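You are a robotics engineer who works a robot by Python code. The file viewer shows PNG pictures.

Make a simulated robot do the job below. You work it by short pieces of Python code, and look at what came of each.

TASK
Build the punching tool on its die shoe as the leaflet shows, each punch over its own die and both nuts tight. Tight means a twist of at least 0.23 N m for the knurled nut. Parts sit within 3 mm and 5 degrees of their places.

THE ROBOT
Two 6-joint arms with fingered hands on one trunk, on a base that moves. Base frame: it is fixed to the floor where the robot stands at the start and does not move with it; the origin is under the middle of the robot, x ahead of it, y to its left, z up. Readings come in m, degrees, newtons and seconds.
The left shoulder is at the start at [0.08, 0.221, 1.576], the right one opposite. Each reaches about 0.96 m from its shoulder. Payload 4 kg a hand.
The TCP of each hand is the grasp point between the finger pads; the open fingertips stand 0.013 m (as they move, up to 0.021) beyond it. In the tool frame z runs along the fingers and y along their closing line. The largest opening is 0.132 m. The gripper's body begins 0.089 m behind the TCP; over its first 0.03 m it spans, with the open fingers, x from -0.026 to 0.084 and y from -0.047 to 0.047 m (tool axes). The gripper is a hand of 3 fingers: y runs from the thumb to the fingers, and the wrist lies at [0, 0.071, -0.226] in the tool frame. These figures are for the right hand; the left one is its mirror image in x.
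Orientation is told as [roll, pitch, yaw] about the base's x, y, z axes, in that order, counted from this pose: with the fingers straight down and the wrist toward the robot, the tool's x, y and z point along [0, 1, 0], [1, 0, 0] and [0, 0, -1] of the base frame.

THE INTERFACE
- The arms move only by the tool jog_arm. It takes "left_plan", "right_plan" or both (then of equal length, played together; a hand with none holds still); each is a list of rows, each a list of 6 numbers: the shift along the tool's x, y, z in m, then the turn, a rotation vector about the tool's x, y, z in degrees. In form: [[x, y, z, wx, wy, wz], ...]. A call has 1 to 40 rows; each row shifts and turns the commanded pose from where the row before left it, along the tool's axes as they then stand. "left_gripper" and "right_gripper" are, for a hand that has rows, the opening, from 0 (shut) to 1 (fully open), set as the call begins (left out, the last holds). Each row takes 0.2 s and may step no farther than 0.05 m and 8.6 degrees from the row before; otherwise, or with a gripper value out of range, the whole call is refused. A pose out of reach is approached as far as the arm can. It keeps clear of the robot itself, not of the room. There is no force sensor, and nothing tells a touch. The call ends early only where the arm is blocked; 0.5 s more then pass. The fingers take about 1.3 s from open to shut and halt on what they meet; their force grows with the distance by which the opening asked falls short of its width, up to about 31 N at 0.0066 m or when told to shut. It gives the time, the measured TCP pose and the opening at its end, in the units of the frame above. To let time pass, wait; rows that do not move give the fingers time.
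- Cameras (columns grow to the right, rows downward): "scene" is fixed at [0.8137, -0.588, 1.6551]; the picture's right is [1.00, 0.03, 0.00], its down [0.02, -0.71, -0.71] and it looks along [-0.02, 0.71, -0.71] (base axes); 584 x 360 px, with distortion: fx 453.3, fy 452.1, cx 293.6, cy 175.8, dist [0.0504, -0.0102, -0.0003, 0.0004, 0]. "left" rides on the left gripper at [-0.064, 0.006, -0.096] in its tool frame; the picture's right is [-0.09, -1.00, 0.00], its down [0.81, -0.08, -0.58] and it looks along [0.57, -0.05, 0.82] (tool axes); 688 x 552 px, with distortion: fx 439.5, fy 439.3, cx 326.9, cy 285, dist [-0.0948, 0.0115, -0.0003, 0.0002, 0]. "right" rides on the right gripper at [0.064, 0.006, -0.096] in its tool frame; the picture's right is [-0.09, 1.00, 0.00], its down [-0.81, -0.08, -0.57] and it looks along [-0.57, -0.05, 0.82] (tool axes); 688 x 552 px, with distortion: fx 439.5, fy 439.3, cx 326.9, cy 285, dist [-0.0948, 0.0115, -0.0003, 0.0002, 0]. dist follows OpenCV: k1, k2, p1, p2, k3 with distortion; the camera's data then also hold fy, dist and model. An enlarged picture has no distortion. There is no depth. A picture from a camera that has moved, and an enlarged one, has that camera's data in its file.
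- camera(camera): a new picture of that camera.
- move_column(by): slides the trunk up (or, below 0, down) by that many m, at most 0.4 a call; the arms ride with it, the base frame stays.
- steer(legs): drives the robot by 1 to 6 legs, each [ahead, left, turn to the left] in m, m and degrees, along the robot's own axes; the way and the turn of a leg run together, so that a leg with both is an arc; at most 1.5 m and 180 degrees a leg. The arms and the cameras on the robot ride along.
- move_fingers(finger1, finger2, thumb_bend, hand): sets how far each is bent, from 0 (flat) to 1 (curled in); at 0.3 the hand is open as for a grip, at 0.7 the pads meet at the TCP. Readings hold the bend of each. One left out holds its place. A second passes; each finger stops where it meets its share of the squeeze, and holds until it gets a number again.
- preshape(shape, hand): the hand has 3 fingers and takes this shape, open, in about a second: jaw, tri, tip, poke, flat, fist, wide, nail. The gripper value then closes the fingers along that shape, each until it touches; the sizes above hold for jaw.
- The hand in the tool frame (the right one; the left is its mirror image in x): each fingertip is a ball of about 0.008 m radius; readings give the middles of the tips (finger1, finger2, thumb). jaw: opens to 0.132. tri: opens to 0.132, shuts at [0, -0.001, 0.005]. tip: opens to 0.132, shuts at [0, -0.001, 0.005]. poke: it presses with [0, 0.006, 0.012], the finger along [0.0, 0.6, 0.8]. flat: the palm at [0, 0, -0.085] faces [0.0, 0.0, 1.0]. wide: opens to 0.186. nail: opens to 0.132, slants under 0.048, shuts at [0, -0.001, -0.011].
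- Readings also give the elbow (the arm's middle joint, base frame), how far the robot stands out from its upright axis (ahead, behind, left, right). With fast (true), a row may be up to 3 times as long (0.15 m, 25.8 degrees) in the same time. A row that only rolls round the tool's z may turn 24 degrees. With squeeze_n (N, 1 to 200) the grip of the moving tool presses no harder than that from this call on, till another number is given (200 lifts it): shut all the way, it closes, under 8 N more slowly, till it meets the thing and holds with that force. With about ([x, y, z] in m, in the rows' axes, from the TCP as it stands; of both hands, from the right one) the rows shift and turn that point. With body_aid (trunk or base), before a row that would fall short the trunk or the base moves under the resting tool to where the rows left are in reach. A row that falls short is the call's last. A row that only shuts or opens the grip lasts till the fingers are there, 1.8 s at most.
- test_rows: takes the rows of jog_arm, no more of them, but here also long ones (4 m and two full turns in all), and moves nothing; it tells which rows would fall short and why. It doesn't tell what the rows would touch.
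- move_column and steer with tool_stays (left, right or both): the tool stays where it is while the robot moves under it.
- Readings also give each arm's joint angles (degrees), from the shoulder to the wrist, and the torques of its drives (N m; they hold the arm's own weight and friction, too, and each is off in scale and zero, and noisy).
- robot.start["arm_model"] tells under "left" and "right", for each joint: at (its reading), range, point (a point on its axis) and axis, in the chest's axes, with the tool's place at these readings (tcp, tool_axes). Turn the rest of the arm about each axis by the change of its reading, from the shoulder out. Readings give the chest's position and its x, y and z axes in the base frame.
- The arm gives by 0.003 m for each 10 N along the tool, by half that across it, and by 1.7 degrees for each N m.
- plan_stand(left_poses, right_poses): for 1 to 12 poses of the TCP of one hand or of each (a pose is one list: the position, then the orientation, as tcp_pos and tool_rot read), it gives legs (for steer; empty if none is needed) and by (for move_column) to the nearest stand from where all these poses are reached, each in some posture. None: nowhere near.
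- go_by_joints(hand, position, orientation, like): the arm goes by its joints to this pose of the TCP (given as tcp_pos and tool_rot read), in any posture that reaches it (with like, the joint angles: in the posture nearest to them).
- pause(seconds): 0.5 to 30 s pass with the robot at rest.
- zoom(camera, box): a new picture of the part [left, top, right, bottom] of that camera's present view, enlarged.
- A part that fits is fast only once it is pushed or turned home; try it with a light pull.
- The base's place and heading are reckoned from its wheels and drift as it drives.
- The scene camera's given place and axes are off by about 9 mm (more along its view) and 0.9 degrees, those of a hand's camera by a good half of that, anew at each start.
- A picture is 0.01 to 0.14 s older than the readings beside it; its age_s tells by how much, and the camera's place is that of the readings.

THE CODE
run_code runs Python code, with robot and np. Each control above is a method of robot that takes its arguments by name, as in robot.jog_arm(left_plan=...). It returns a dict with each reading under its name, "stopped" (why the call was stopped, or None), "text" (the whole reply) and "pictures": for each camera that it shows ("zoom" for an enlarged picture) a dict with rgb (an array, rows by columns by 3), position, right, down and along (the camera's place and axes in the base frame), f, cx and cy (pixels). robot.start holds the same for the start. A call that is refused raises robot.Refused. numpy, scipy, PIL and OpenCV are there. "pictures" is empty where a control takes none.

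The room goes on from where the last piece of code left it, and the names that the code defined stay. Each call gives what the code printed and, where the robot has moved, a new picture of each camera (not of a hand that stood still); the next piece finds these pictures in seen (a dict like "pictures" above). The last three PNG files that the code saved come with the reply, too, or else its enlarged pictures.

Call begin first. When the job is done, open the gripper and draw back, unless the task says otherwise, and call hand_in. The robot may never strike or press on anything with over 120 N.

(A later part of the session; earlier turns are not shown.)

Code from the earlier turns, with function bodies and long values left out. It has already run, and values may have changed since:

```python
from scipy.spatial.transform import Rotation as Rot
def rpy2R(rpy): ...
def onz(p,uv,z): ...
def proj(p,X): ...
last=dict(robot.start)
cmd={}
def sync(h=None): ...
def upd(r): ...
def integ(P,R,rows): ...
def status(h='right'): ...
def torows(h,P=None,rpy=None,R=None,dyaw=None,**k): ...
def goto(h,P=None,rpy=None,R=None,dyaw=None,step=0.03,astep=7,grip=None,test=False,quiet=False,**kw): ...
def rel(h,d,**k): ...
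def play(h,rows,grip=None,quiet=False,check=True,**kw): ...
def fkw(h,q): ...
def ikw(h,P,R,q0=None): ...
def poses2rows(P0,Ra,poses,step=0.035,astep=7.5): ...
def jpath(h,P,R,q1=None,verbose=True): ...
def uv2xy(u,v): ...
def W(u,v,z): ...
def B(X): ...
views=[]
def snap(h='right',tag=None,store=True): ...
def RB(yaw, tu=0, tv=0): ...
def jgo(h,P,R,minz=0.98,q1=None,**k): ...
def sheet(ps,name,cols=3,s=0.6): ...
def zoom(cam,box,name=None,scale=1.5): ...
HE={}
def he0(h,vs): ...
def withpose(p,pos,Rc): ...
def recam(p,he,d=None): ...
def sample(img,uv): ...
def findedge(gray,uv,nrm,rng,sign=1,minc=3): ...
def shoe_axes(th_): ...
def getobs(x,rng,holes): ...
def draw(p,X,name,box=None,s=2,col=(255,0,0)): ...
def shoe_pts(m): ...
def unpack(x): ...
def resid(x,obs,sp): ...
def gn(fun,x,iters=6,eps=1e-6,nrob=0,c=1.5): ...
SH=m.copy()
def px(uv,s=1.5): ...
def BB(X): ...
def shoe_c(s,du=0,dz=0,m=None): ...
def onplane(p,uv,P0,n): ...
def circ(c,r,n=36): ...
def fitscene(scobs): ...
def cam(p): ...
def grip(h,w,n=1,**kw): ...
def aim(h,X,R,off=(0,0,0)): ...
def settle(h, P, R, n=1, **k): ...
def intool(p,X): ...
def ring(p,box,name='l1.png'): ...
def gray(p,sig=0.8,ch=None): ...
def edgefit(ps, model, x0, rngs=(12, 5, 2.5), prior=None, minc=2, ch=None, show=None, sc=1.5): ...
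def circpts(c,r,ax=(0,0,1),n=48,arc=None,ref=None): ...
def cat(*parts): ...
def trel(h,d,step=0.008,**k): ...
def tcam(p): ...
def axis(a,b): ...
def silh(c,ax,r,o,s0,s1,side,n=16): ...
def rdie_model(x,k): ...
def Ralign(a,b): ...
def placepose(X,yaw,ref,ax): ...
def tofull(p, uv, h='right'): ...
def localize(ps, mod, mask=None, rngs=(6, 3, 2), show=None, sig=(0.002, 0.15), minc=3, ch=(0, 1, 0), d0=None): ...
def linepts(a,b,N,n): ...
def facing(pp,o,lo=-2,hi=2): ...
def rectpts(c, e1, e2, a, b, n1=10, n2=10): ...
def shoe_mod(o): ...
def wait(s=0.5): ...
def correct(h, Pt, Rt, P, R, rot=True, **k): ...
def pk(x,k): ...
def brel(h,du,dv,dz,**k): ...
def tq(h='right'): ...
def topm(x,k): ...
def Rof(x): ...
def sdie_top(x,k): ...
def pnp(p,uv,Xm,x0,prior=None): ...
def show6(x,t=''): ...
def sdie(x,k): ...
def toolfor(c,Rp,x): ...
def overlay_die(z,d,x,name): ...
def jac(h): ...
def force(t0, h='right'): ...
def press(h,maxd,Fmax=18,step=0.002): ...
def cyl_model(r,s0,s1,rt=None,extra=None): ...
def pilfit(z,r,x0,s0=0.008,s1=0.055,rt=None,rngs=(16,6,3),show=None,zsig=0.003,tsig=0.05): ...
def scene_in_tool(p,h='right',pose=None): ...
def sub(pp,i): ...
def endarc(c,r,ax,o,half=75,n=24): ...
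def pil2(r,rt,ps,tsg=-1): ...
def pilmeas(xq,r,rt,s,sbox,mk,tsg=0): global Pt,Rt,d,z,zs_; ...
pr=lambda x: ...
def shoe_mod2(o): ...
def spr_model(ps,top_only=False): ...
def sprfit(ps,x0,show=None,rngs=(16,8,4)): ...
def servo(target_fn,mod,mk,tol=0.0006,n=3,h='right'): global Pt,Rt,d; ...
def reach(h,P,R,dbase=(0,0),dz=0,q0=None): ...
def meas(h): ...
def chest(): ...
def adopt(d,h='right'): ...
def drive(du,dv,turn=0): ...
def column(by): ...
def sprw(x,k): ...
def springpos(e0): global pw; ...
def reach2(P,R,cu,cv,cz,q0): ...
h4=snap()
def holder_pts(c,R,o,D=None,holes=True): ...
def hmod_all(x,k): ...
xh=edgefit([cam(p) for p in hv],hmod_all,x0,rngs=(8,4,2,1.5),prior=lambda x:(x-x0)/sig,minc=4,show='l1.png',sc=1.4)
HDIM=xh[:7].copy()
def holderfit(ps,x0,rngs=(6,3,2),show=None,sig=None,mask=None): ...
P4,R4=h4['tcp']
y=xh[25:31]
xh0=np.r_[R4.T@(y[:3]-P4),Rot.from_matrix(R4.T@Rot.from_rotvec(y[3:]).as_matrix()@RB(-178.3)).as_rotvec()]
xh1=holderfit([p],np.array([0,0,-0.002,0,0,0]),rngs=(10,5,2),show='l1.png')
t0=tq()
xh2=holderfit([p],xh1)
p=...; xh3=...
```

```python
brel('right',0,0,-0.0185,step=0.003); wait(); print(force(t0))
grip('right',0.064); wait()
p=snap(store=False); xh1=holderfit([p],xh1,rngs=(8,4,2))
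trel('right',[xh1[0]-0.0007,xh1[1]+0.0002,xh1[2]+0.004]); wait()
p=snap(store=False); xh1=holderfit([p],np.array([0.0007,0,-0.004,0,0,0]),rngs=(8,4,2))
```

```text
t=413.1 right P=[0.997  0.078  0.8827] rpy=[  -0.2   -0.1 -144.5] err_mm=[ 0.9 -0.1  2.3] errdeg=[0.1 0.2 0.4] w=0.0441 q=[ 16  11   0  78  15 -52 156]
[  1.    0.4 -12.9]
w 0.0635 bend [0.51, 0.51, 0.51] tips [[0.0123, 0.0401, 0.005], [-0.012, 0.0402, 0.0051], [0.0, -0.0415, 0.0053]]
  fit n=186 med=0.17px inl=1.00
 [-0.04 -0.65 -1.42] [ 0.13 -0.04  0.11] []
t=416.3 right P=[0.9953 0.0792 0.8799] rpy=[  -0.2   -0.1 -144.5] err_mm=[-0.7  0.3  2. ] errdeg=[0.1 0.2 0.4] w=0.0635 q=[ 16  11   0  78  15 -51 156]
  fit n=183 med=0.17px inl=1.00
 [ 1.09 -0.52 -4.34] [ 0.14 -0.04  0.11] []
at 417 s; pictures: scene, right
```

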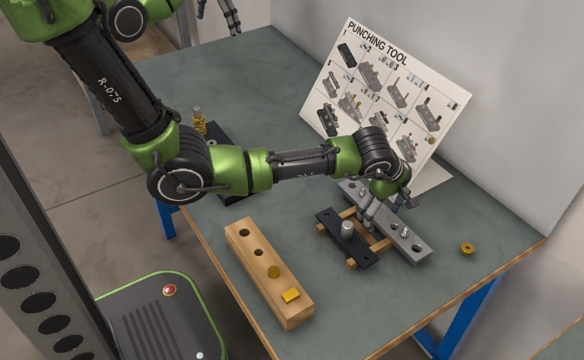

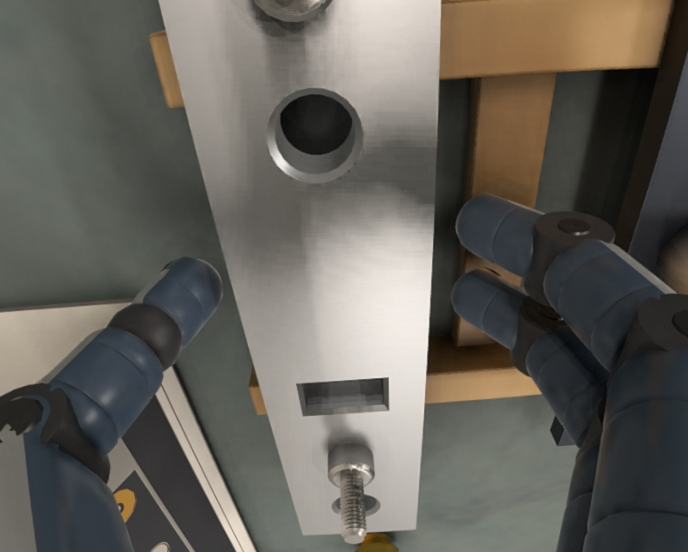

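```python
sync('left'); print(B(meas('left')[0]))
jgo('left',W(0.70,0.46,1.02),RB(-40),minz=0.97)
t0=tq(); grip('right',0,squeeze_n=200); wait(0.5)
brel('right',0,0,0.02,step=0.004); print(force(t0),last['right_fingertips'])
p=snap(store=False); xh3=holderfit([p],xh1,rngs=(12,6,3,2))
assert abs(xh3[4])<0.06 and xh3[2]<-0.002
brel('right',0,0,0.085,step=0.012)
goto('right',W(0.77,-0.47,0.99),R=RB(-170),step=0.015)
p=snap(store=False); xh3=holderfit([p],xh3,rngs=(8,4,2))
print(B(meas('left')[0]),B(last['left_elbow']))
```

```text
[0.8376 0.2776 1.0218]
t=419.7 left P=[0.3291 0.7701 1.0187] rpy=[-0.4 -0.2 -6.7] err_mm=[-0.7  0.2 -1.3] errdeg=[-0.4 -0.2 -0.1] w=0.1321 q=[  41   21    0   87  -42 -109  -95]
w 0.0448 bend [0.57, 0.57, 0.56] tips [[0.0117, 0.0292, 0.0054], [-0.012, 0.0291, 0.0052], [0.0007, -0.0307, 0.0027]]
t=423.3 right P=[0.9947 0.0796 0.8989] rpy=[  -0.1   -0.2 -144.5] err_mm=[-1.3  0.7  1. ] errdeg=[-0.   0.2  0.4] w=0.0444 q=[ 16  10   0  82  14 -54 157]
[  1.4  -0.2 -15.2] [[0.0124, 0.03, 0.0051], [-0.0121, 0.0295, 0.0052], [0.0007, -0.0307, 0.0027]]
  fit n=182 med=0.19px inl=1.00
 [ 1.52  0.73 -3.54] [ 1.49 -0.15  0.09] []
t=425.2 right P=[0.9953 0.0788 0.9861] rpy=[  -0.1   -0.2 -144.5] err_mm=[-0.7 -0.1  3.2] errdeg=[-0.   0.2  0.4] w=0.0440 q=[ 16  11   0  95  13 -68 161]
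t=428.0 right P=[0.9007 0.0337 0.9906] rpy=[   0.3    0.1 -136.9] err_mm=[-0.8  0.6  0.6] errdeg=[-0.1 -0.3 -0.3] w=0.0439 q=[ 20  -4   0 114  19 -74 151]
  fit n=169 med=0.16px inl=1.00
 [ 1.54  0.6  -2.94] [ 1.34 -0.25  0.06] []
[0.7012 0.4588 1.0189] [0.5011 0.1908 1.1788]
at 428 s; pictures: scene, right, left
```

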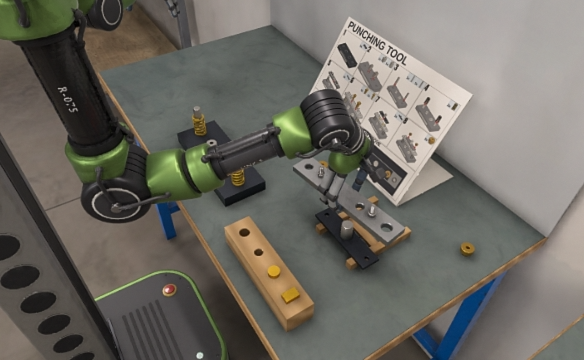

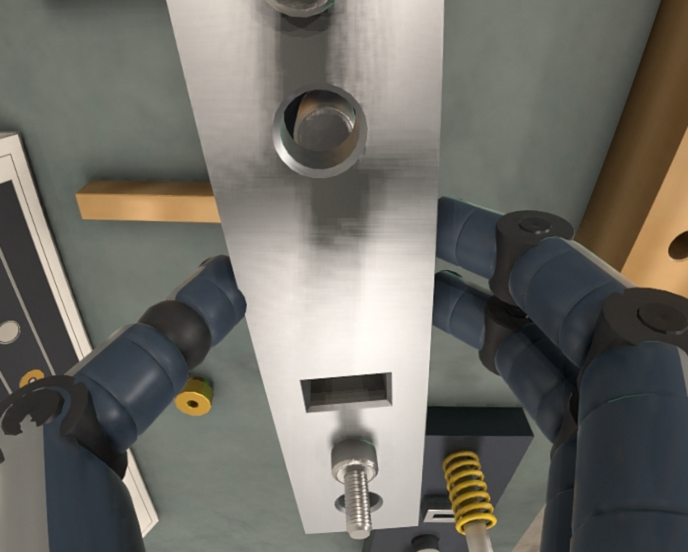

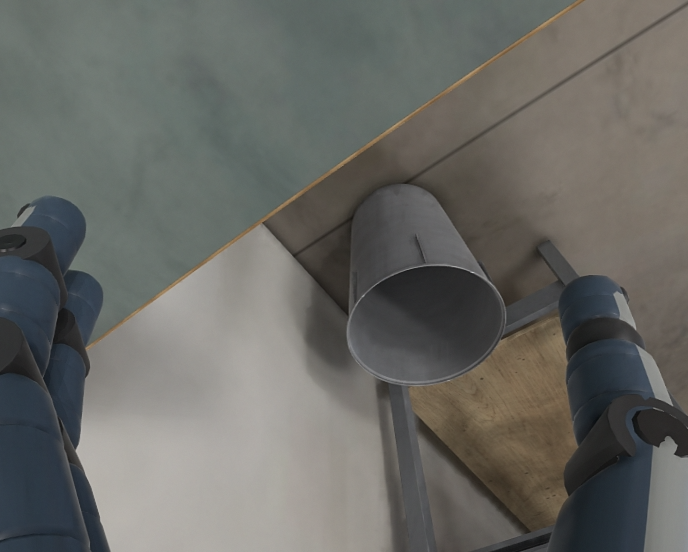

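```python
pp=dict(views[0]); pp['tcp']=(np.array([0.5979,-0.2229,1.0809]),rpy2R([-0.2,-0.1,89.8]))
print('leg feet',BB(onz(cam(pp),[(333,118),(266,178)],0.0)))
c0=B(chest()[0]); q0=last['right_joint angles']
path=[((0.71,-0.64,0.998),-170),((0.76,-0.52,0.998),-130),((0.78,-0.40,0.998),-85),((0.76,-0.28,0.998),-45),((0.71,-0.19,0.998),-18),((0.6445,-0.1167,0.995),1.7),((0.6445,-0.1167,0.945),1.7)]
for (u,v,z_),y in path:
    q0,e=reach2(W(u,v,z_),RB(y),0.235,-0.305,1.583,q0); print(u,v,y,q0,e)
```

```text
leg feet [[ 0.5678 -0.6547  0.    ]
 [ 0.5772 -0.9048  0.    ]]
0.71 -0.64 -170 [ 21  -4   0 104  21 -65 146] 0.0
0.76 -0.52 -130 [  6   4   0  94  33 -76 122] 0.0
0.78 -0.4 -85 [ -7  15   0  80  40 -93  95] 0.0
0.76 -0.28 -45 [ -22   26    0   65   38 -105   72] 0.0
0.71 -0.19 -18 [ -34   31    0   56   33 -111   57] 0.0
0.6445 -0.1167 1.7 [ -46   34    0   50   29 -112   48] 0.0
0.6445 -0.1167 1.7 [ -46   40    0   31   27 -101   42] 0.0
at 428 s; pictures: none, as the robot has not moved
```

```python
upd(robot.move_column(by=0.067,tool_stays='right')); sync(); status()
r=upd(robot.steer(legs=[[-0.058,-0.165,0]])); wait(0.5); sync(); print(B(chest()[0]),last['trunk travel left (down, up)']); status()
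p=snap(store=False); xh3=holderfit([p],xh3,rngs=(8,4,2))
assert xh3[2]<-0.001
P0,Ra=cmd['right']
rows=poses2rows(P0,Ra,[(W(*a),RB(y)) for a,y in path[1:6]],step=0.02,astep=5)
print(len(rows)); play('right',rows); wait(0.7)
p=snap(); xh3=holderfit([p],xh3,rngs=(8,4,2),show='l1.png')
zs_=zoom('scene',[160,80,290,200],'l2.png',scale=2)
```

```text
t=429.7 right P=[0.9012 0.0333 0.9903] rpy=[   0.3    0.1 -136.9] err_mm=[0. 0. 0.] errdeg=[0. 0. 0.] w=0.0439 q=[ 20  -5   0 104  21 -64 147]
[ 0.2342 -0.3041  1.5786] [-0.832, 0.008]
t=432.6 right P=[ 0.9423 -0.1372  0.9914] rpy=[   0.3    0.1 -137. ] err_mm=[0. 0. 0.] errdeg=[0. 0. 0.] w=0.0439 q=[ 20  -5   0 104  21 -64 147]
  fit n=191 med=0.18px inl=1.00
 [ 1.52  0.52 -2.75] [ 1.21 -0.11  0.06] []
37
t=441.1 right P=[0.6038 0.2592 0.9977] rpy=[-0.1  0.2 35.3] err_mm=[1.9 0.8 2.7] errdeg=[-0.2  0.1  0.2] w=0.0443 q=[ -46   33    0   54   29 -115   49]
  fit n=157 med=0.20px inl=1.00
 [ 1.7  -0.89 -1.98] [-0.64 -0.95 -0.02] []
at 442 s; pictures: scene, right, left, l1.png, l2.png
```

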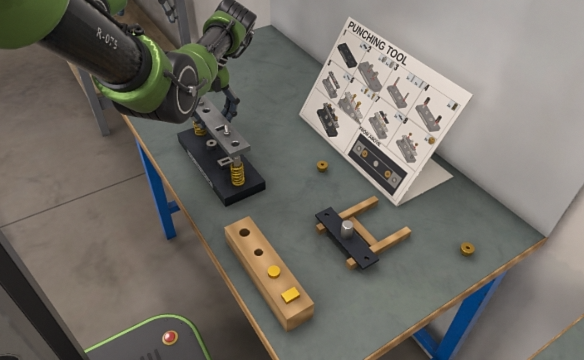

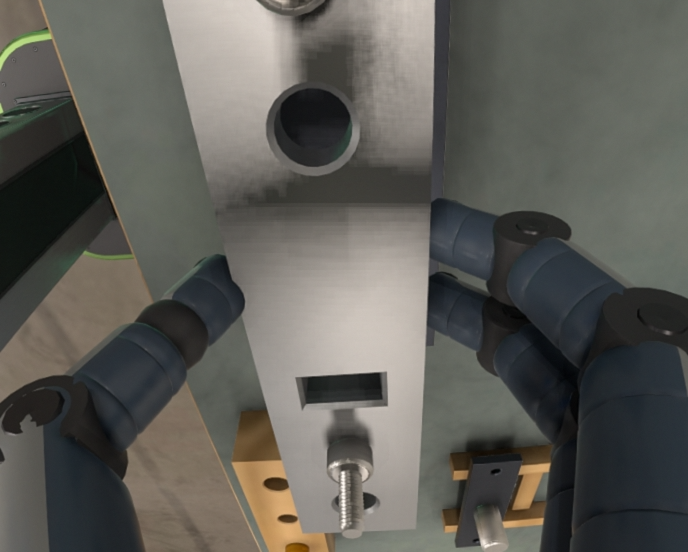

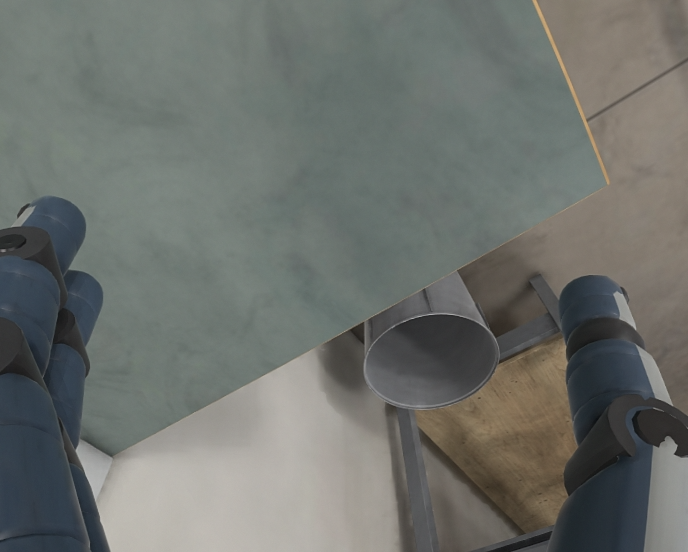

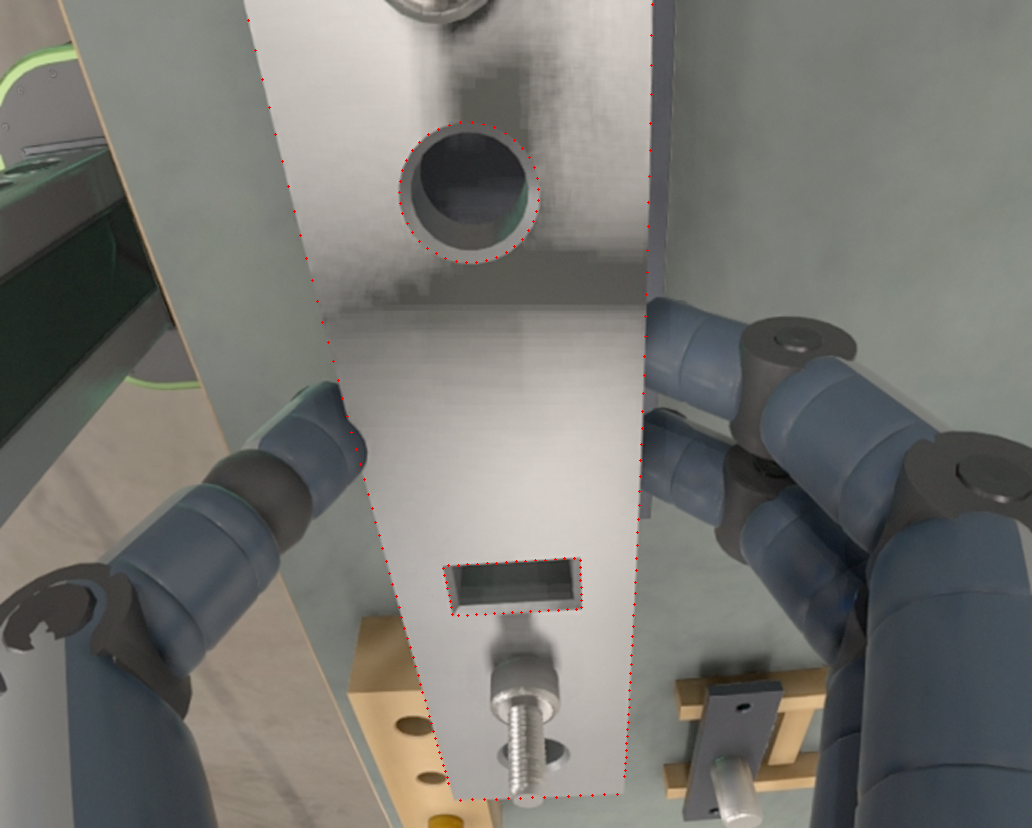

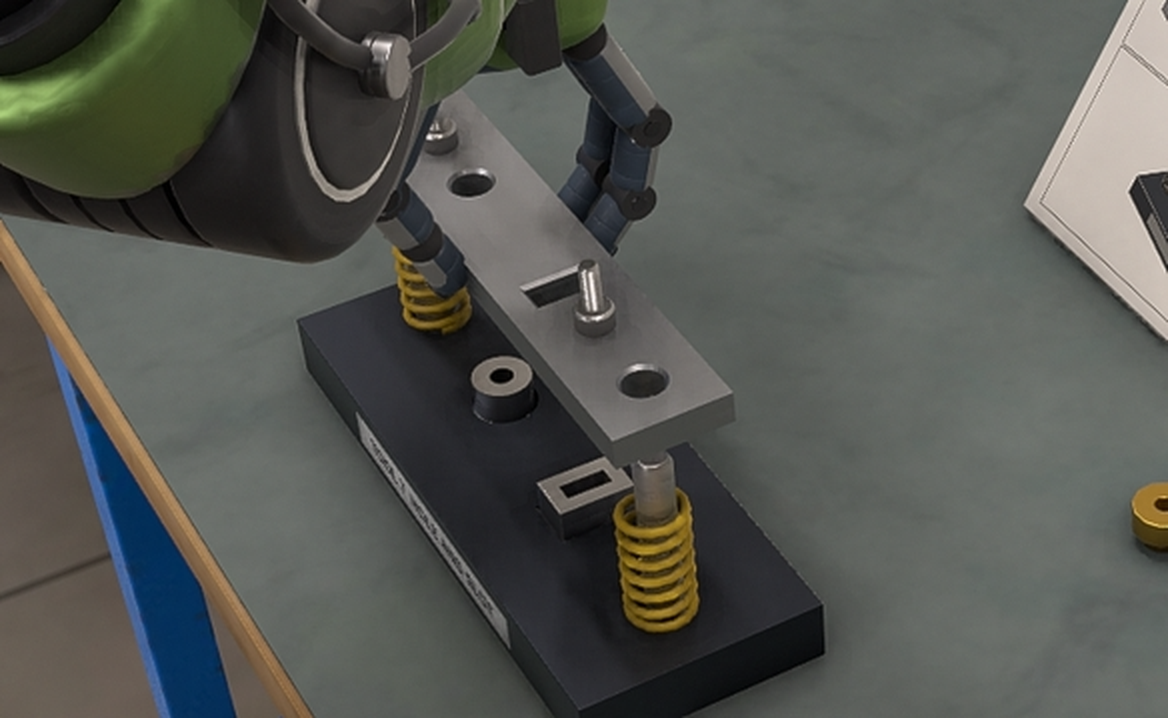

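```python
eu,ev=shoe_axes(SH[3]); RH=np.array([ev,eu,[0,0,-1]]).T
def holder_world(p,zs_,xh,d0=None,show=True):
    P,R=p['tcp']; sc=cam(zs_); D=HDIM
    # express everything in world; hand picture: move the model by the inverse correction
    c_hand=cam(p)
    def pose(x): return P+x[:3],Rot.from_rotvec(x[3:]).as_matrix()@R
    def mod(x,k):
        Pt,Rt=pose(x)
        if k==0:
            parts=[linepts(shoe_c(.06,.0549),shoe_c(-.02,.0549),eu,40)+(1,),linepts(shoe_c(-.118,.0549),shoe_c(-.14,.0549),eu,8)+(1,),linepts(shoe_c(-.14,.0549),shoe_c(-.14,.050),-ev,4)+(1,)]
            X,T,N,sg=cat(*parts); M=R@Rt.T
            return (X-Pt)@M.T+P,T@M.T,N@M.T,sg
        c=Pt+Rt@xh[:3]; Rh=Rt@Rof(xh); e1,e2,e3=Rh.T; f=lambda a,b,z=0:c+e1*a+e2*b+e3*z
        w=D[1]/2;l=D[0]/2
        return cat(linepts(f(-l,w),f(-.02,w),e2,24)+(0,),linepts(f(.03,w),f(.08,w),e2,10)+(0,),linepts(f(-l,w),f(-l,-w),-e1,14)+(0,),linepts(f(-l,-w),f(-.03,-w),-e2,24)+(0,),
            circpts(f(-.108,0),D[4],e3,n=28)+(0,),circpts(f(.04,0),D[3],e3,n=28)+(0,))
    sig=np.r_[.004,.004,.001,np.radians([.15,.15,.3])]
    x=edgefit([c_hand,sc],mod,np.zeros(6) if d0 is None else d0,rngs=(9,5,2.5,2),prior=lambda x:x/sig,minc=3)
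    if show: draw(c_hand,mod(x,0)[0],'l1.png',s=1.5); draw(sc,mod(x,1)[0],'l2.png',s=2)
    Pt,Rt=pose(x); print('d',np.round(B(x[:3])*1000,2),np.round(np.degrees(x[3:]),2))
    c=Pt+Rt@xh[:3]; Rh=Rt@Rof(xh)
    for s in (.108,-.108): print(' hole bottom',s,np.round(B(c+Rh@[s,0,.014]-shoe_c(s,0,.083))*1000,2))
    print(' rot',np.round(B(np.degrees(Rot.from_matrix(Rh@RH.T).as_rotvec())),2))
    return Pt,Rt,x
Pt,Rt,d=holder_world(p,zs_,xh3)
```

```text
fit n=148 med=0.17px inl=1.00
d [-0.78 -2.73 -0.4 ] [0.01 0.37 0.05]
 hole bottom 0.108 [-0.33 -2.14 20.91]
 hole bottom -0.108 [ 0.67 -2.09 24.03]
 rot [-0.82 -0.17  0.27]
at 442 s; pictures: l1.png, l2.png
```

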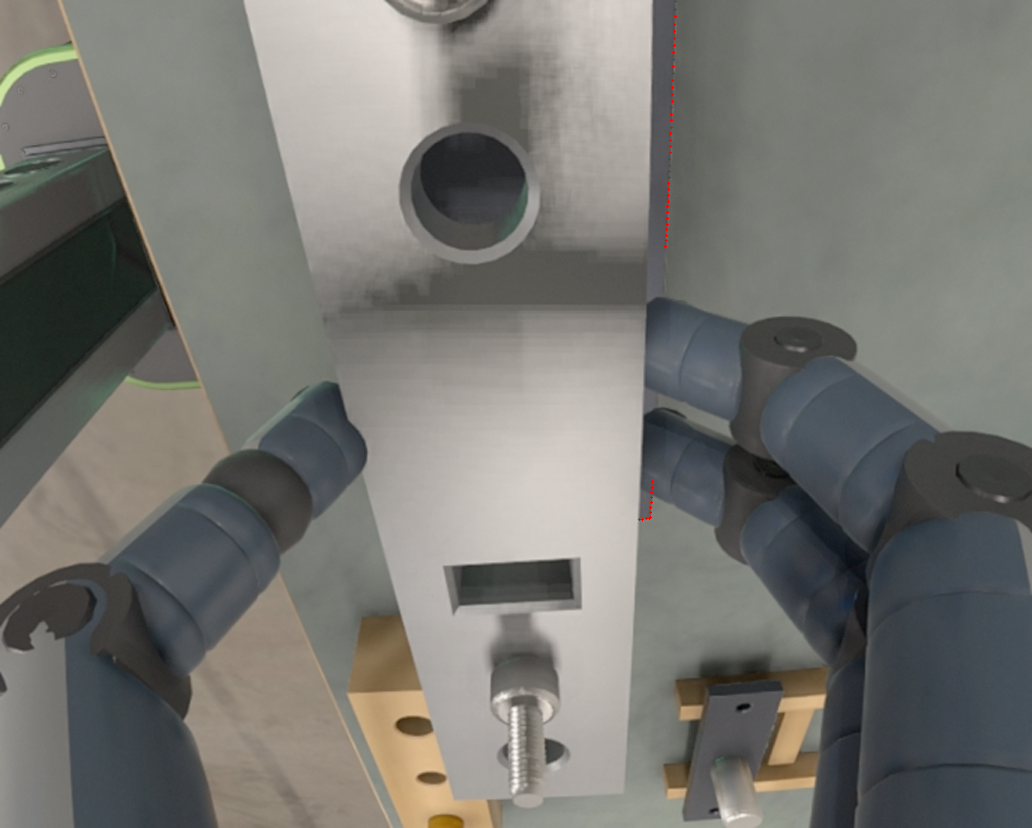

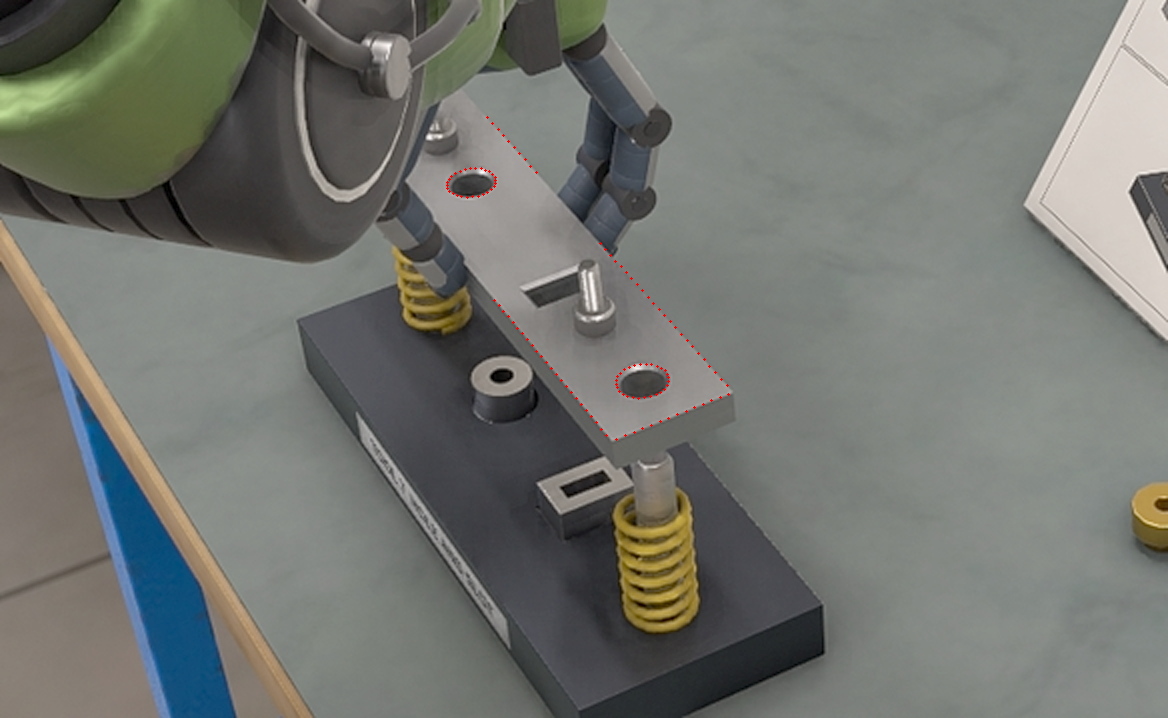

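```python
off=W(0.0007,-0.0006,0)
P,R=toolfor(shoe_c(0,0,0.083+0.014+0.004)+off,RH,xh3)
correct('right',Pt,Rt,P,R,step=0.005,astep=1); wait(0.7)
p=snap(store=False); xh3=holderfit([p],xh3,rngs=(6,3,2)); zs_=zoom('scene',[160,80,290,200])
Pt,Rt,d=holder_world(p,zs_,xh3,d)
```

```text
correction mm [  0.56   1.34 -18.49] deg [ 0.59  0.6  -0.27]
t=443.1 right P=[0.6017 0.2588 0.9768] rpy=[ 0.7  0.2 35.2] err_mm=[ 0.1 -1.   0.3] errdeg=[-0.1 -0.   0.3] w=0.0443 q=[ -45   33    0   49   29 -111   47]
  fit n=154 med=0.18px inl=1.00
 [ 1.69 -0.91 -1.93] [-0.82 -1.02 -0.02] []
  fit n=149 med=0.18px inl=1.00
d [ 0.78 -2.26  0.59] [0.05 0.37 0.14]
 hole bottom 0.108 [-0.74  0.31  2.7 ]
 hole bottom -0.108 [0.19 0.34 2.97]
 rot [-0.06 -0.35  0.25]
at 444 s; pictures: scene, right, l1.png, l2.png
```

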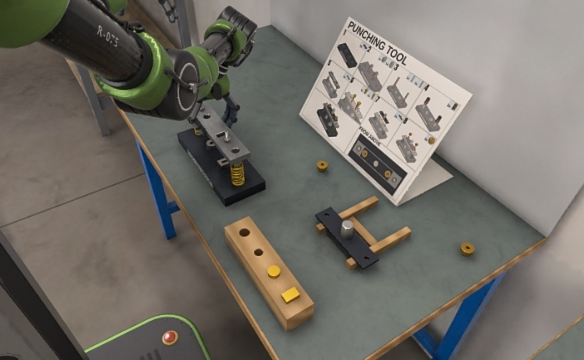

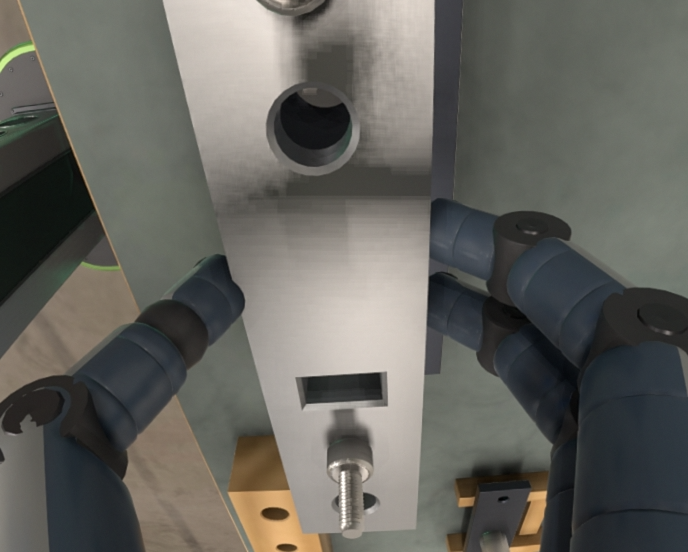

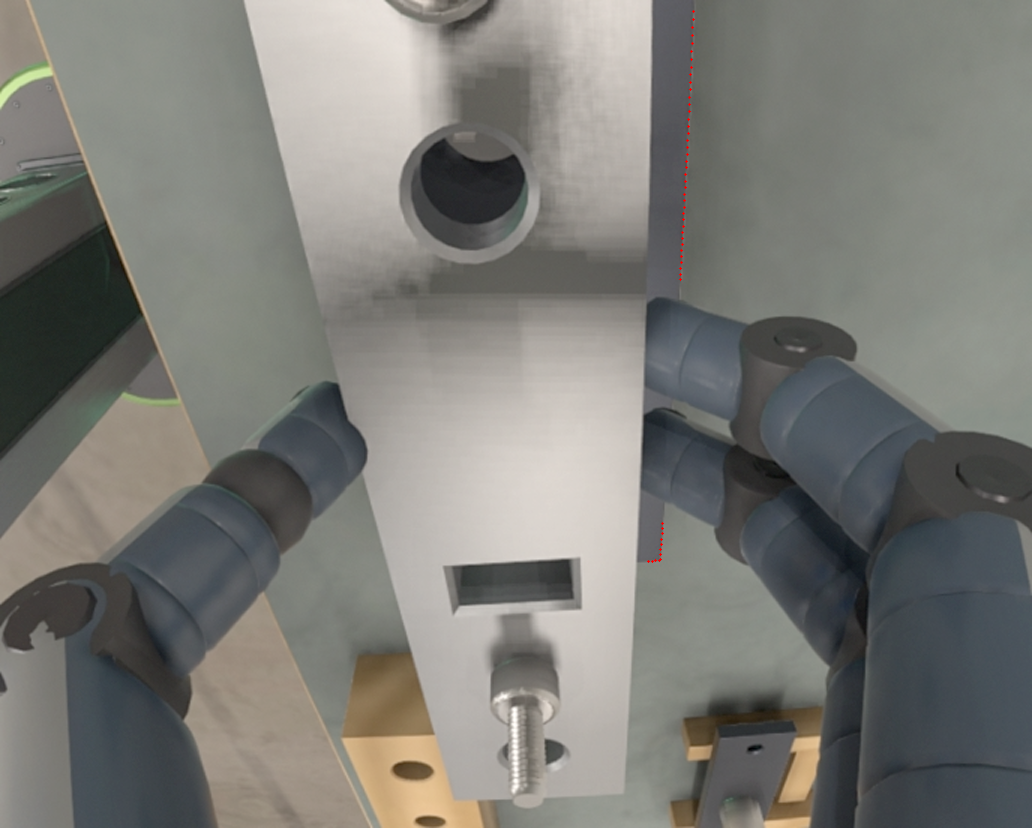

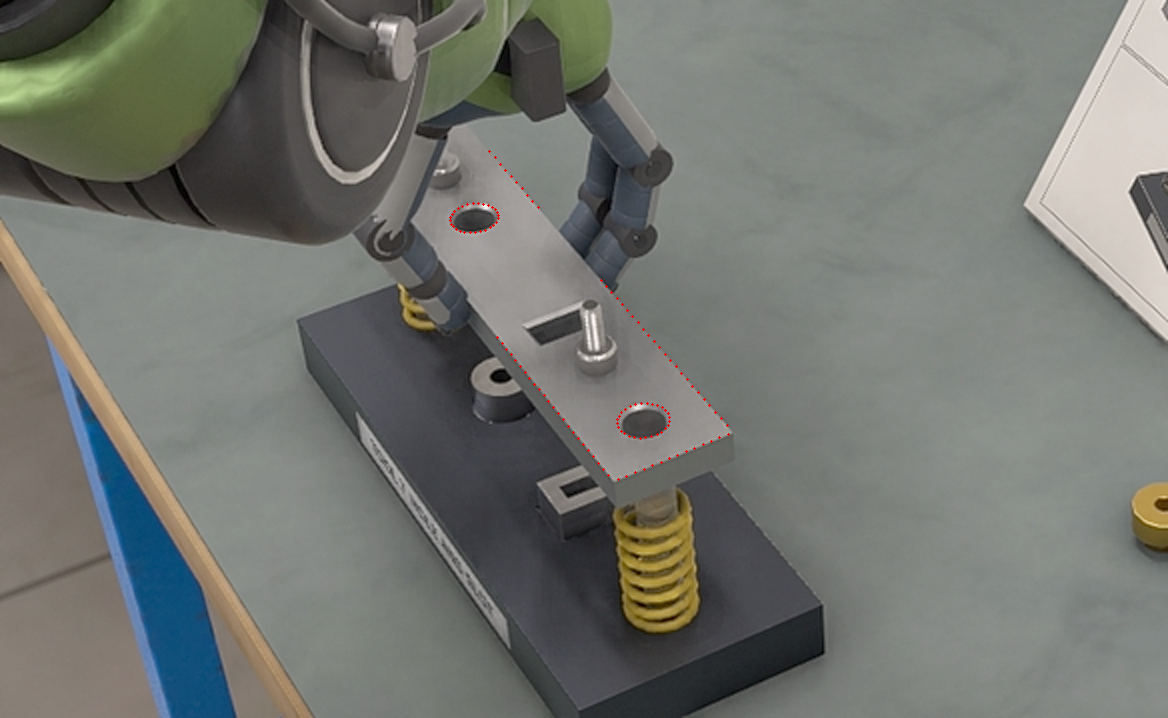

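```python
brel('right',0.0007,-0.0005,0)
dd=press('right',0.016,Fmax=7)
p=snap(store=False); xh4=holderfit([p],xh3,rngs=(8,4,2)); zs_=zoom('scene',[160,80,290,200])
Pt,Rt,d=holder_world(p,zs_,xh4,d)
```

```text
t=444.0 right P=[0.6012 0.2591 0.9769] rpy=[ 0.7  0.2 35.2] err_mm=[-1.3 -0.7  0.4] errdeg=[-0.1 -0.   0.3] w=0.0443 q=[ -45   33    0   49   29 -111   47]
  d=2 z=0.9760 ez=1.5 F=[ 0.3 -0.5 -0.8]
  d=4 z=0.9756 ez=3.1 F=[-0.1 -0.5  0.1]
  d=6 z=0.9722 ez=1.7 F=[ 0.1 -0.6  0.1]
  d=8 z=0.9696 ez=1.1 F=[ 0.7 -0.9 -0.9]
  d=10 z=0.9670 ez=0.5 F=[ 0.5 -0.9 -0.6]
  d=12 z=0.9671 ez=2.6 F=[ 0.6 -0.6 -0.5]
  d=14 z=0.9650 ez=2.5 F=[ 0.5 -0.6 -0. ]
  d=16 z=0.9616 ez=1.1 F=[ 0.5 -0.8  0.3]
  fit n=161 med=0.17px inl=1.00
 [ 1.68 -0.79 -1.84] [-0.58 -0.86  0.03] []
  fit n=155 med=0.16px inl=1.00
d [ 0.14 -2.56  0.17] [0.04 0.43 0.24]
 hole bottom 0.108 [ -1.16  -0.58 -12.75]
 hole bottom -0.108 [ -0.42  -0.56 -13.22]
 rot [ 0.13 -0.15  0.19]
at 449 s; pictures: scene, right, l1.png, l2.png
```

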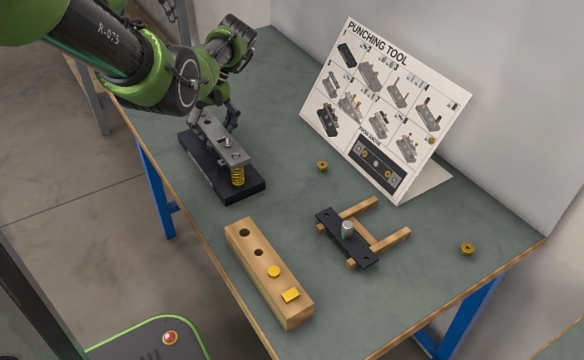

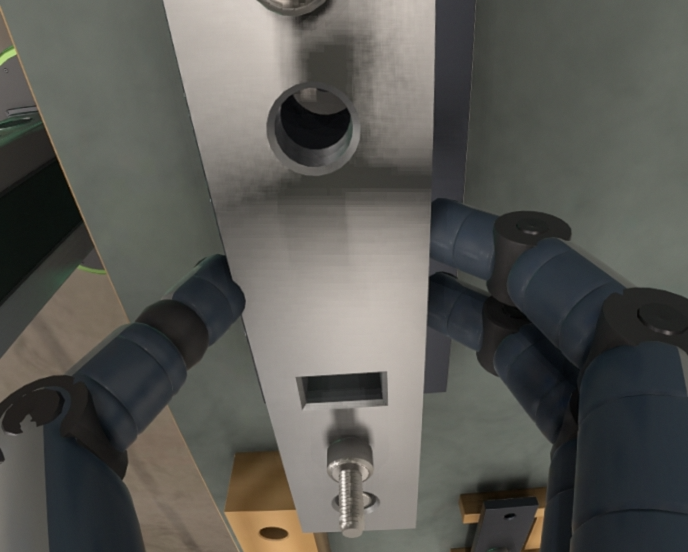

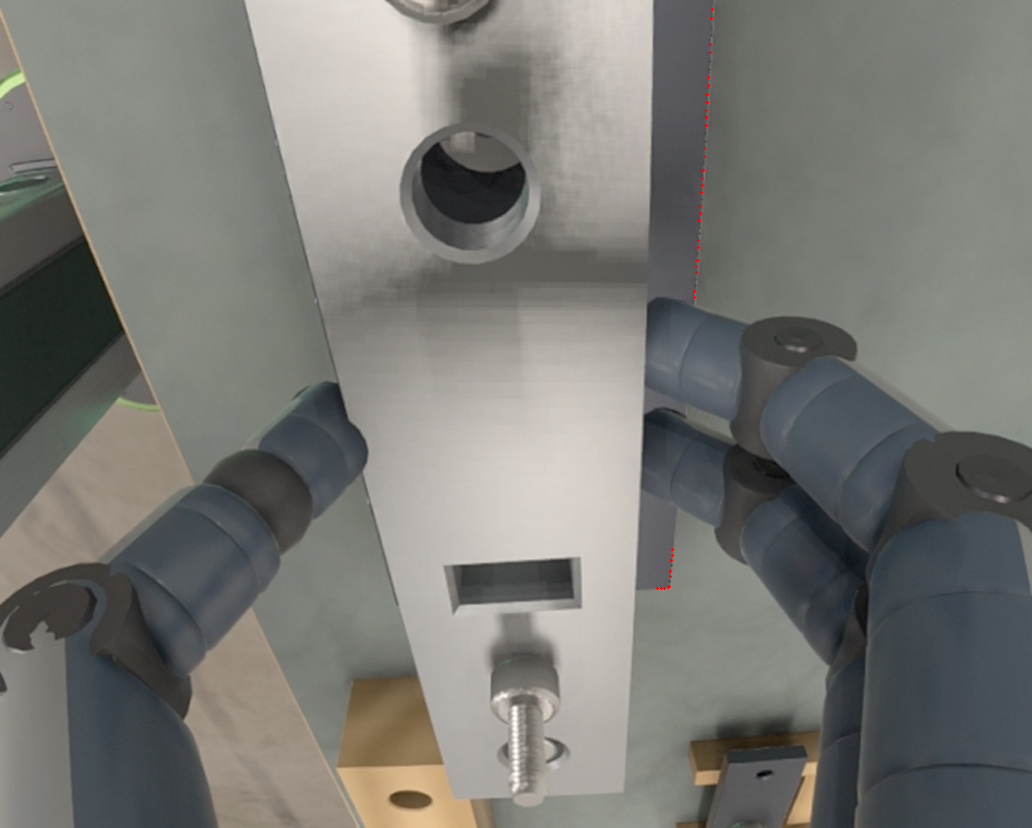

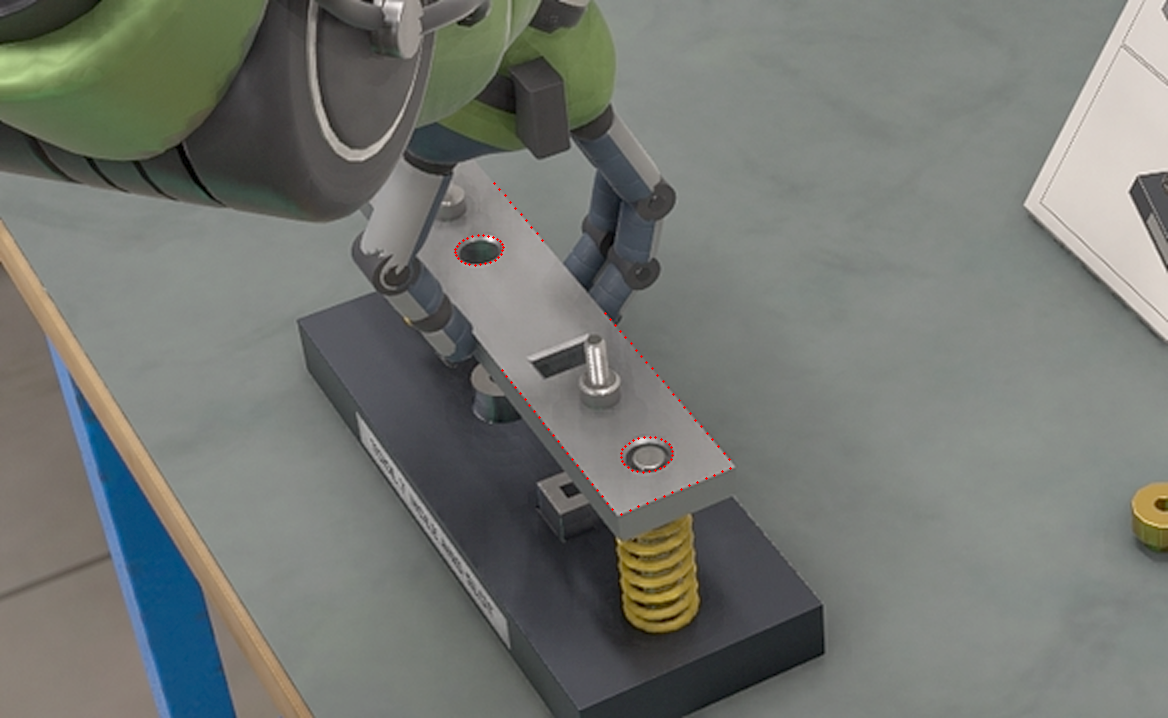

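```python
brel('right',0.0007,0.0003,0)
dd=press('right',0.028,Fmax=12)
p=snap(store=False); xh4=holderfit([p],xh4,rngs=(8,4,2)); zs_=zoom('scene',[160,80,290,200])
Pt,Rt,d=holder_world(p,zs_,xh4,d,show=False)
```

```text
t=449.3 right P=[0.602  0.2601 0.9619] rpy=[ 0.7  0.1 35.1] err_mm=[-0.9 -0.3  1.4] errdeg=[-0.1 -0.1  0.2] w=0.0443 q=[ -45   34    0   45   28 -108   45]
  d=2 z=0.9593 ez=0.8 F=[-0.4 -0.8 -0.9]
  d=4 z=0.9582 ez=1.7 F=[-0.4 -0.1  0.2]
  d=6 z=0.9558 ez=1.3 F=[-1.1 -0.4 -0. ]
  d=8 z=0.9539 ez=1.4 F=[-0.4 -0.6  0.9]
  d=10 z=0.9531 ez=2.6 F=[ 0.1 -0.8  0.3]
  d=12 z=0.9503 ez=1.8 F=[-0.2 -0.1  0.6]
  d=14 z=0.9488 ez=2.3 F=[ 0.3 -0.   2. ]
  d=16 z=0.9486 ez=4.1 F=[-1.4 -0.9  6. ]
  d=18 z=0.9487 ez=6.2 F=[-0.7 -2.7 12.5]
  fit n=162 med=0.17px inl=1.00
 [ 1.58 -0.84 -2.44] [-0.38 -0.86 -0.01] []
  fit n=163 med=0.18px inl=0.99
d [ 0.11 -2.03 -0.8 ] [0.03 0.35 0.26]
 hole bottom 0.108 [  0.    -0.02 -25.92]
 hole bottom -0.108 [  0.98   0.01 -26.58]
 rot [0.17 0.1  0.26]
at 454 s; pictures: scene, right, 888_zoom.png
```

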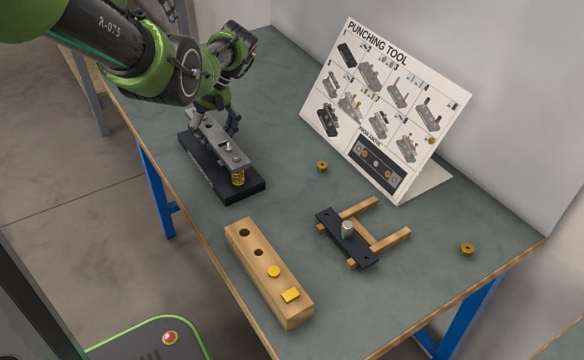

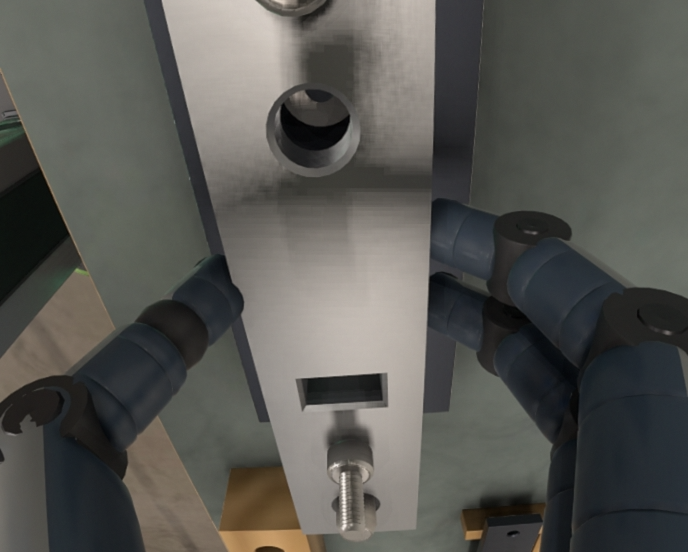

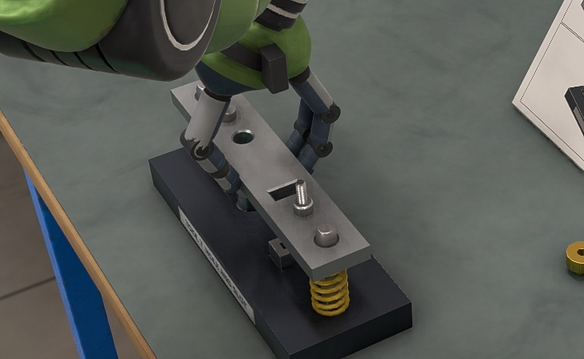

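```python
brel('right',0,0,0.002); grip('right',0.066); wait()
brel('right',0,0,0.04,step=0.01)
goto('right',W(0.66,-0.14,0.997),R=RB(-30))
goto('right',W(0.66,-0.14,1.02),R=RB(-70)); wait()
g1=snap(); zs_=zoom('scene',[160,80,290,200],'l2.png',scale=2)
```

```text
t=454.1 right P=[0.6026 0.2594 0.9489] rpy=[ 0.8  0.3 35.2] err_mm=[-0.3 -1.   4.4] errdeg=[-0.1  0.1  0.3] w=0.0443 q=[ -45   36    0   39   28 -104   43]
w 0.0657 bend [0.5, 0.5, 0.5] tips [[0.0118, 0.0398, 0.0044], [-0.0108, 0.0415, 0.0044], [0.0006, -0.0427, 0.0041]]
t=457.2 right P=[0.6013 0.2595 0.9855] rpy=[ 0.8  0.2 35.2] err_mm=[-1.6 -0.9  1. ] errdeg=[-0.1  0.   0.3] w=0.0657 q=[ -45   33    0   51   29 -112   47]
t=458.8 right P=[0.6282 0.2471 0.9986] rpy=[0.  0.4 3.6] err_mm=[ 0.6 -0.4  1.6] errdeg=[-0.   0.4  0.2] w=0.0657 q=[ -40   25    0   66   39 -103   75]
t=460.5 right P=[0.6273 0.2481 1.0209] rpy=[  0.    0.1 -36.6] err_mm=[-0.3  0.6  0.9] errdeg=[ 0.1  0.1 -0. ] w=0.0657 q=[-41  17   0  82  38 -84 112]
at 461 s; pictures: scene, right, l2.png
```

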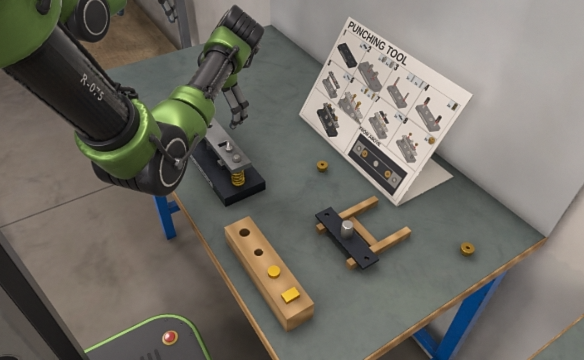

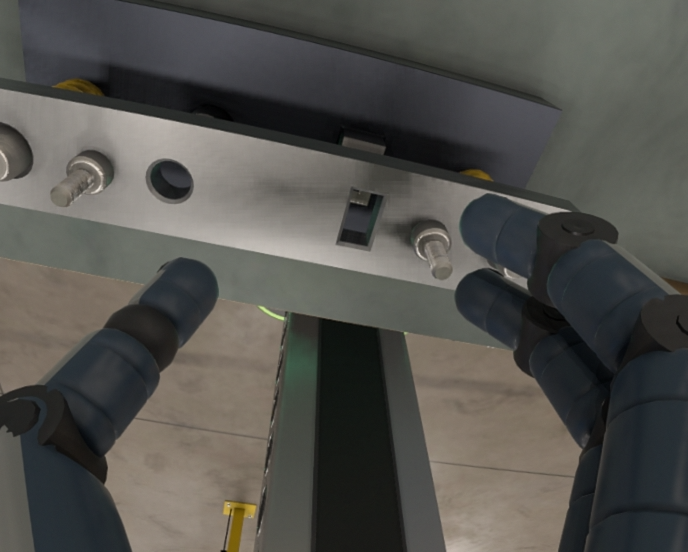

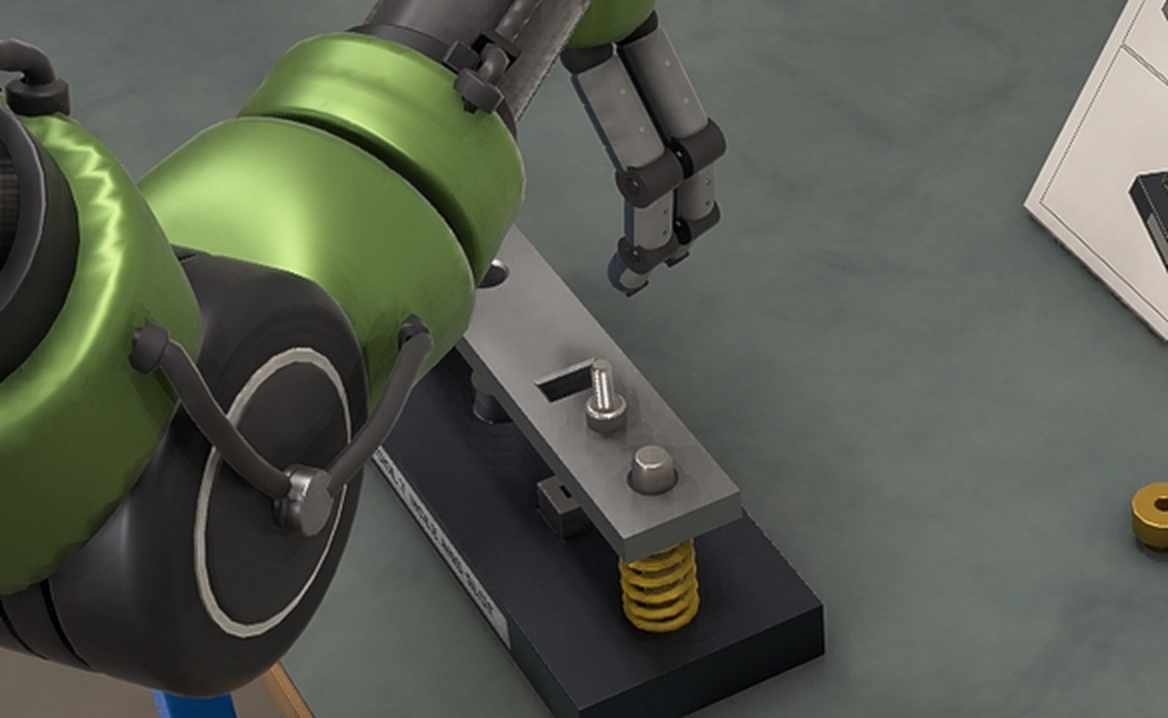

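```python
c0=B(chest()[0])
for cz in (1.50,1.46):
  for nm,P,y in (('rpick',W(0.588,-0.504,0.91),-160),('spick',W(0.59,-0.565,0.91),-177),('slift',W(0.59,-0.565,1.0),-177),('splace',shoe_c(-.04,0,.085),-178.3),('shover',shoe_c(-.04,0,.15),-178.3),('rplace',shoe_c(.04,0,.085),-155),('top',W(0.773,-0.487,0.90),-170)):
    print(cz,nm,*reach2(P,RB(y),0.18,0.17,cz,[20,20,0,70,20,-70,140]))
```

```text
1.5 rpick [ 60  27   0  61  40 -83  96] 0.0
1.5 spick [ 63  35   0  48  39 -69 105] 0.0
1.5 slift [ 63  33   0  66  36 -82 115] 0.0
1.5 splace [ 18  -6   0 113  14 -70 160] 0.0
1.5 shover [ 18  -3   0 122  13 -81 162] 0.0
1.5 rplace [  9  -7   0 115  22 -74 146] 0.0
1.5 top [ 44  53   0  12  45 -47  99] 11.0
1.46 rpick [ 60  26   0  69  39 -88 101] 0.0
1.46 spick [ 63  33   0  58  37 -76 110] 0.0
1.46 slift [ 63  34   0  72  36 -87 118] 0.0
1.46 splace [ 18  -4   0 119  13 -76 161] 0.0
1.46 shover [ 18   0   0 126  13 -88 164] 0.0
1.46 rplace [  9  -5   0 120  22 -80 149] 0.0
1.46 top [ 45  50   0  25  39 -57 109] 0.0
at 461 s; pictures: none, as the robot has not moved
```

```python
goto('right',W(0.72,-0.35,1.05),R=RB(-100))
goto('right',W(0.72,-0.60,1.08),R=RB(-140))
r=upd(robot.steer(legs=[[-0.054,0,0],[0,0.474,0]])); wait(0.5); sync(); print(B(chest()[0]))
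column(-0.055); status(); print(B(meas('right')[0]),B(meas('left')[0]))
goto('right',W(0.66,-0.12,1.03),R=RB(-100)); wait()
g2=snap()
column(-0.025); goto('right',W(0.645,-0.15,1.03),R=RB(-160)); wait(); g3=snap()
zs_=zoom('scene',[160,80,290,200],'l2.png',scale=2)
sheet([g2,g3],'v.png',cols=2,s=1)
```

```text
t=463.2 right P=[0.7932 0.1051 1.0536] rpy=[ -0.1   0.  -66.5] err_mm=[-0.4 -0.4  3.6] errdeg=[-0.   0.1  0.1] w=0.0657 q=[-15   5   0 103  36 -89 120]
t=465.5 right P=[ 0.9319 -0.1014  1.0812] rpy=[  -0.3    0.1 -106.5] err_mm=[0.4 1.5 1.2] errdeg=[0.2 0.3 0.1] w=0.0657 q=[ 19   1   0 112  34 -90 128]
[0.1836 0.1535 1.5791]
chest [0.1841 0.1534 1.5252] [-0.777, 0.063]
t=471.6 right P=[0.6369 0.2467 1.0258] rpy=[  -0.1    0.1 -106.9] err_mm=[0. 0. 0.] errdeg=[0. 0. 0.] w=0.0657 q=[ 19   1   0 113  34 -90 128]
[ 0.6673 -0.1458  1.0258] [0.5954 0.7479 1.0308]
t=473.8 right P=[0.6178 0.2643 1.032 ] rpy=[ -0.1  -0.2 -66.6] err_mm=[1.2 0.1 2. ] errdeg=[-0.2  0.  -0. ] w=0.0657 q=[  17    6    0  108   44 -112  100]
chest [0.1853 0.1539 1.5001] [-0.752, 0.088]
t=478.2 right P=[0.6182 0.2307 1.0298] rpy=[  -0.2    0.3 -126.6] err_mm=[-2.4 -0.2 -0.2] errdeg=[ 0.4 -0.  -0. ] w=0.0657 q=[ 18  -3   0 122  24 -86 147]
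at 479 s; pictures: scene, right, left, l2.png, v.png
```

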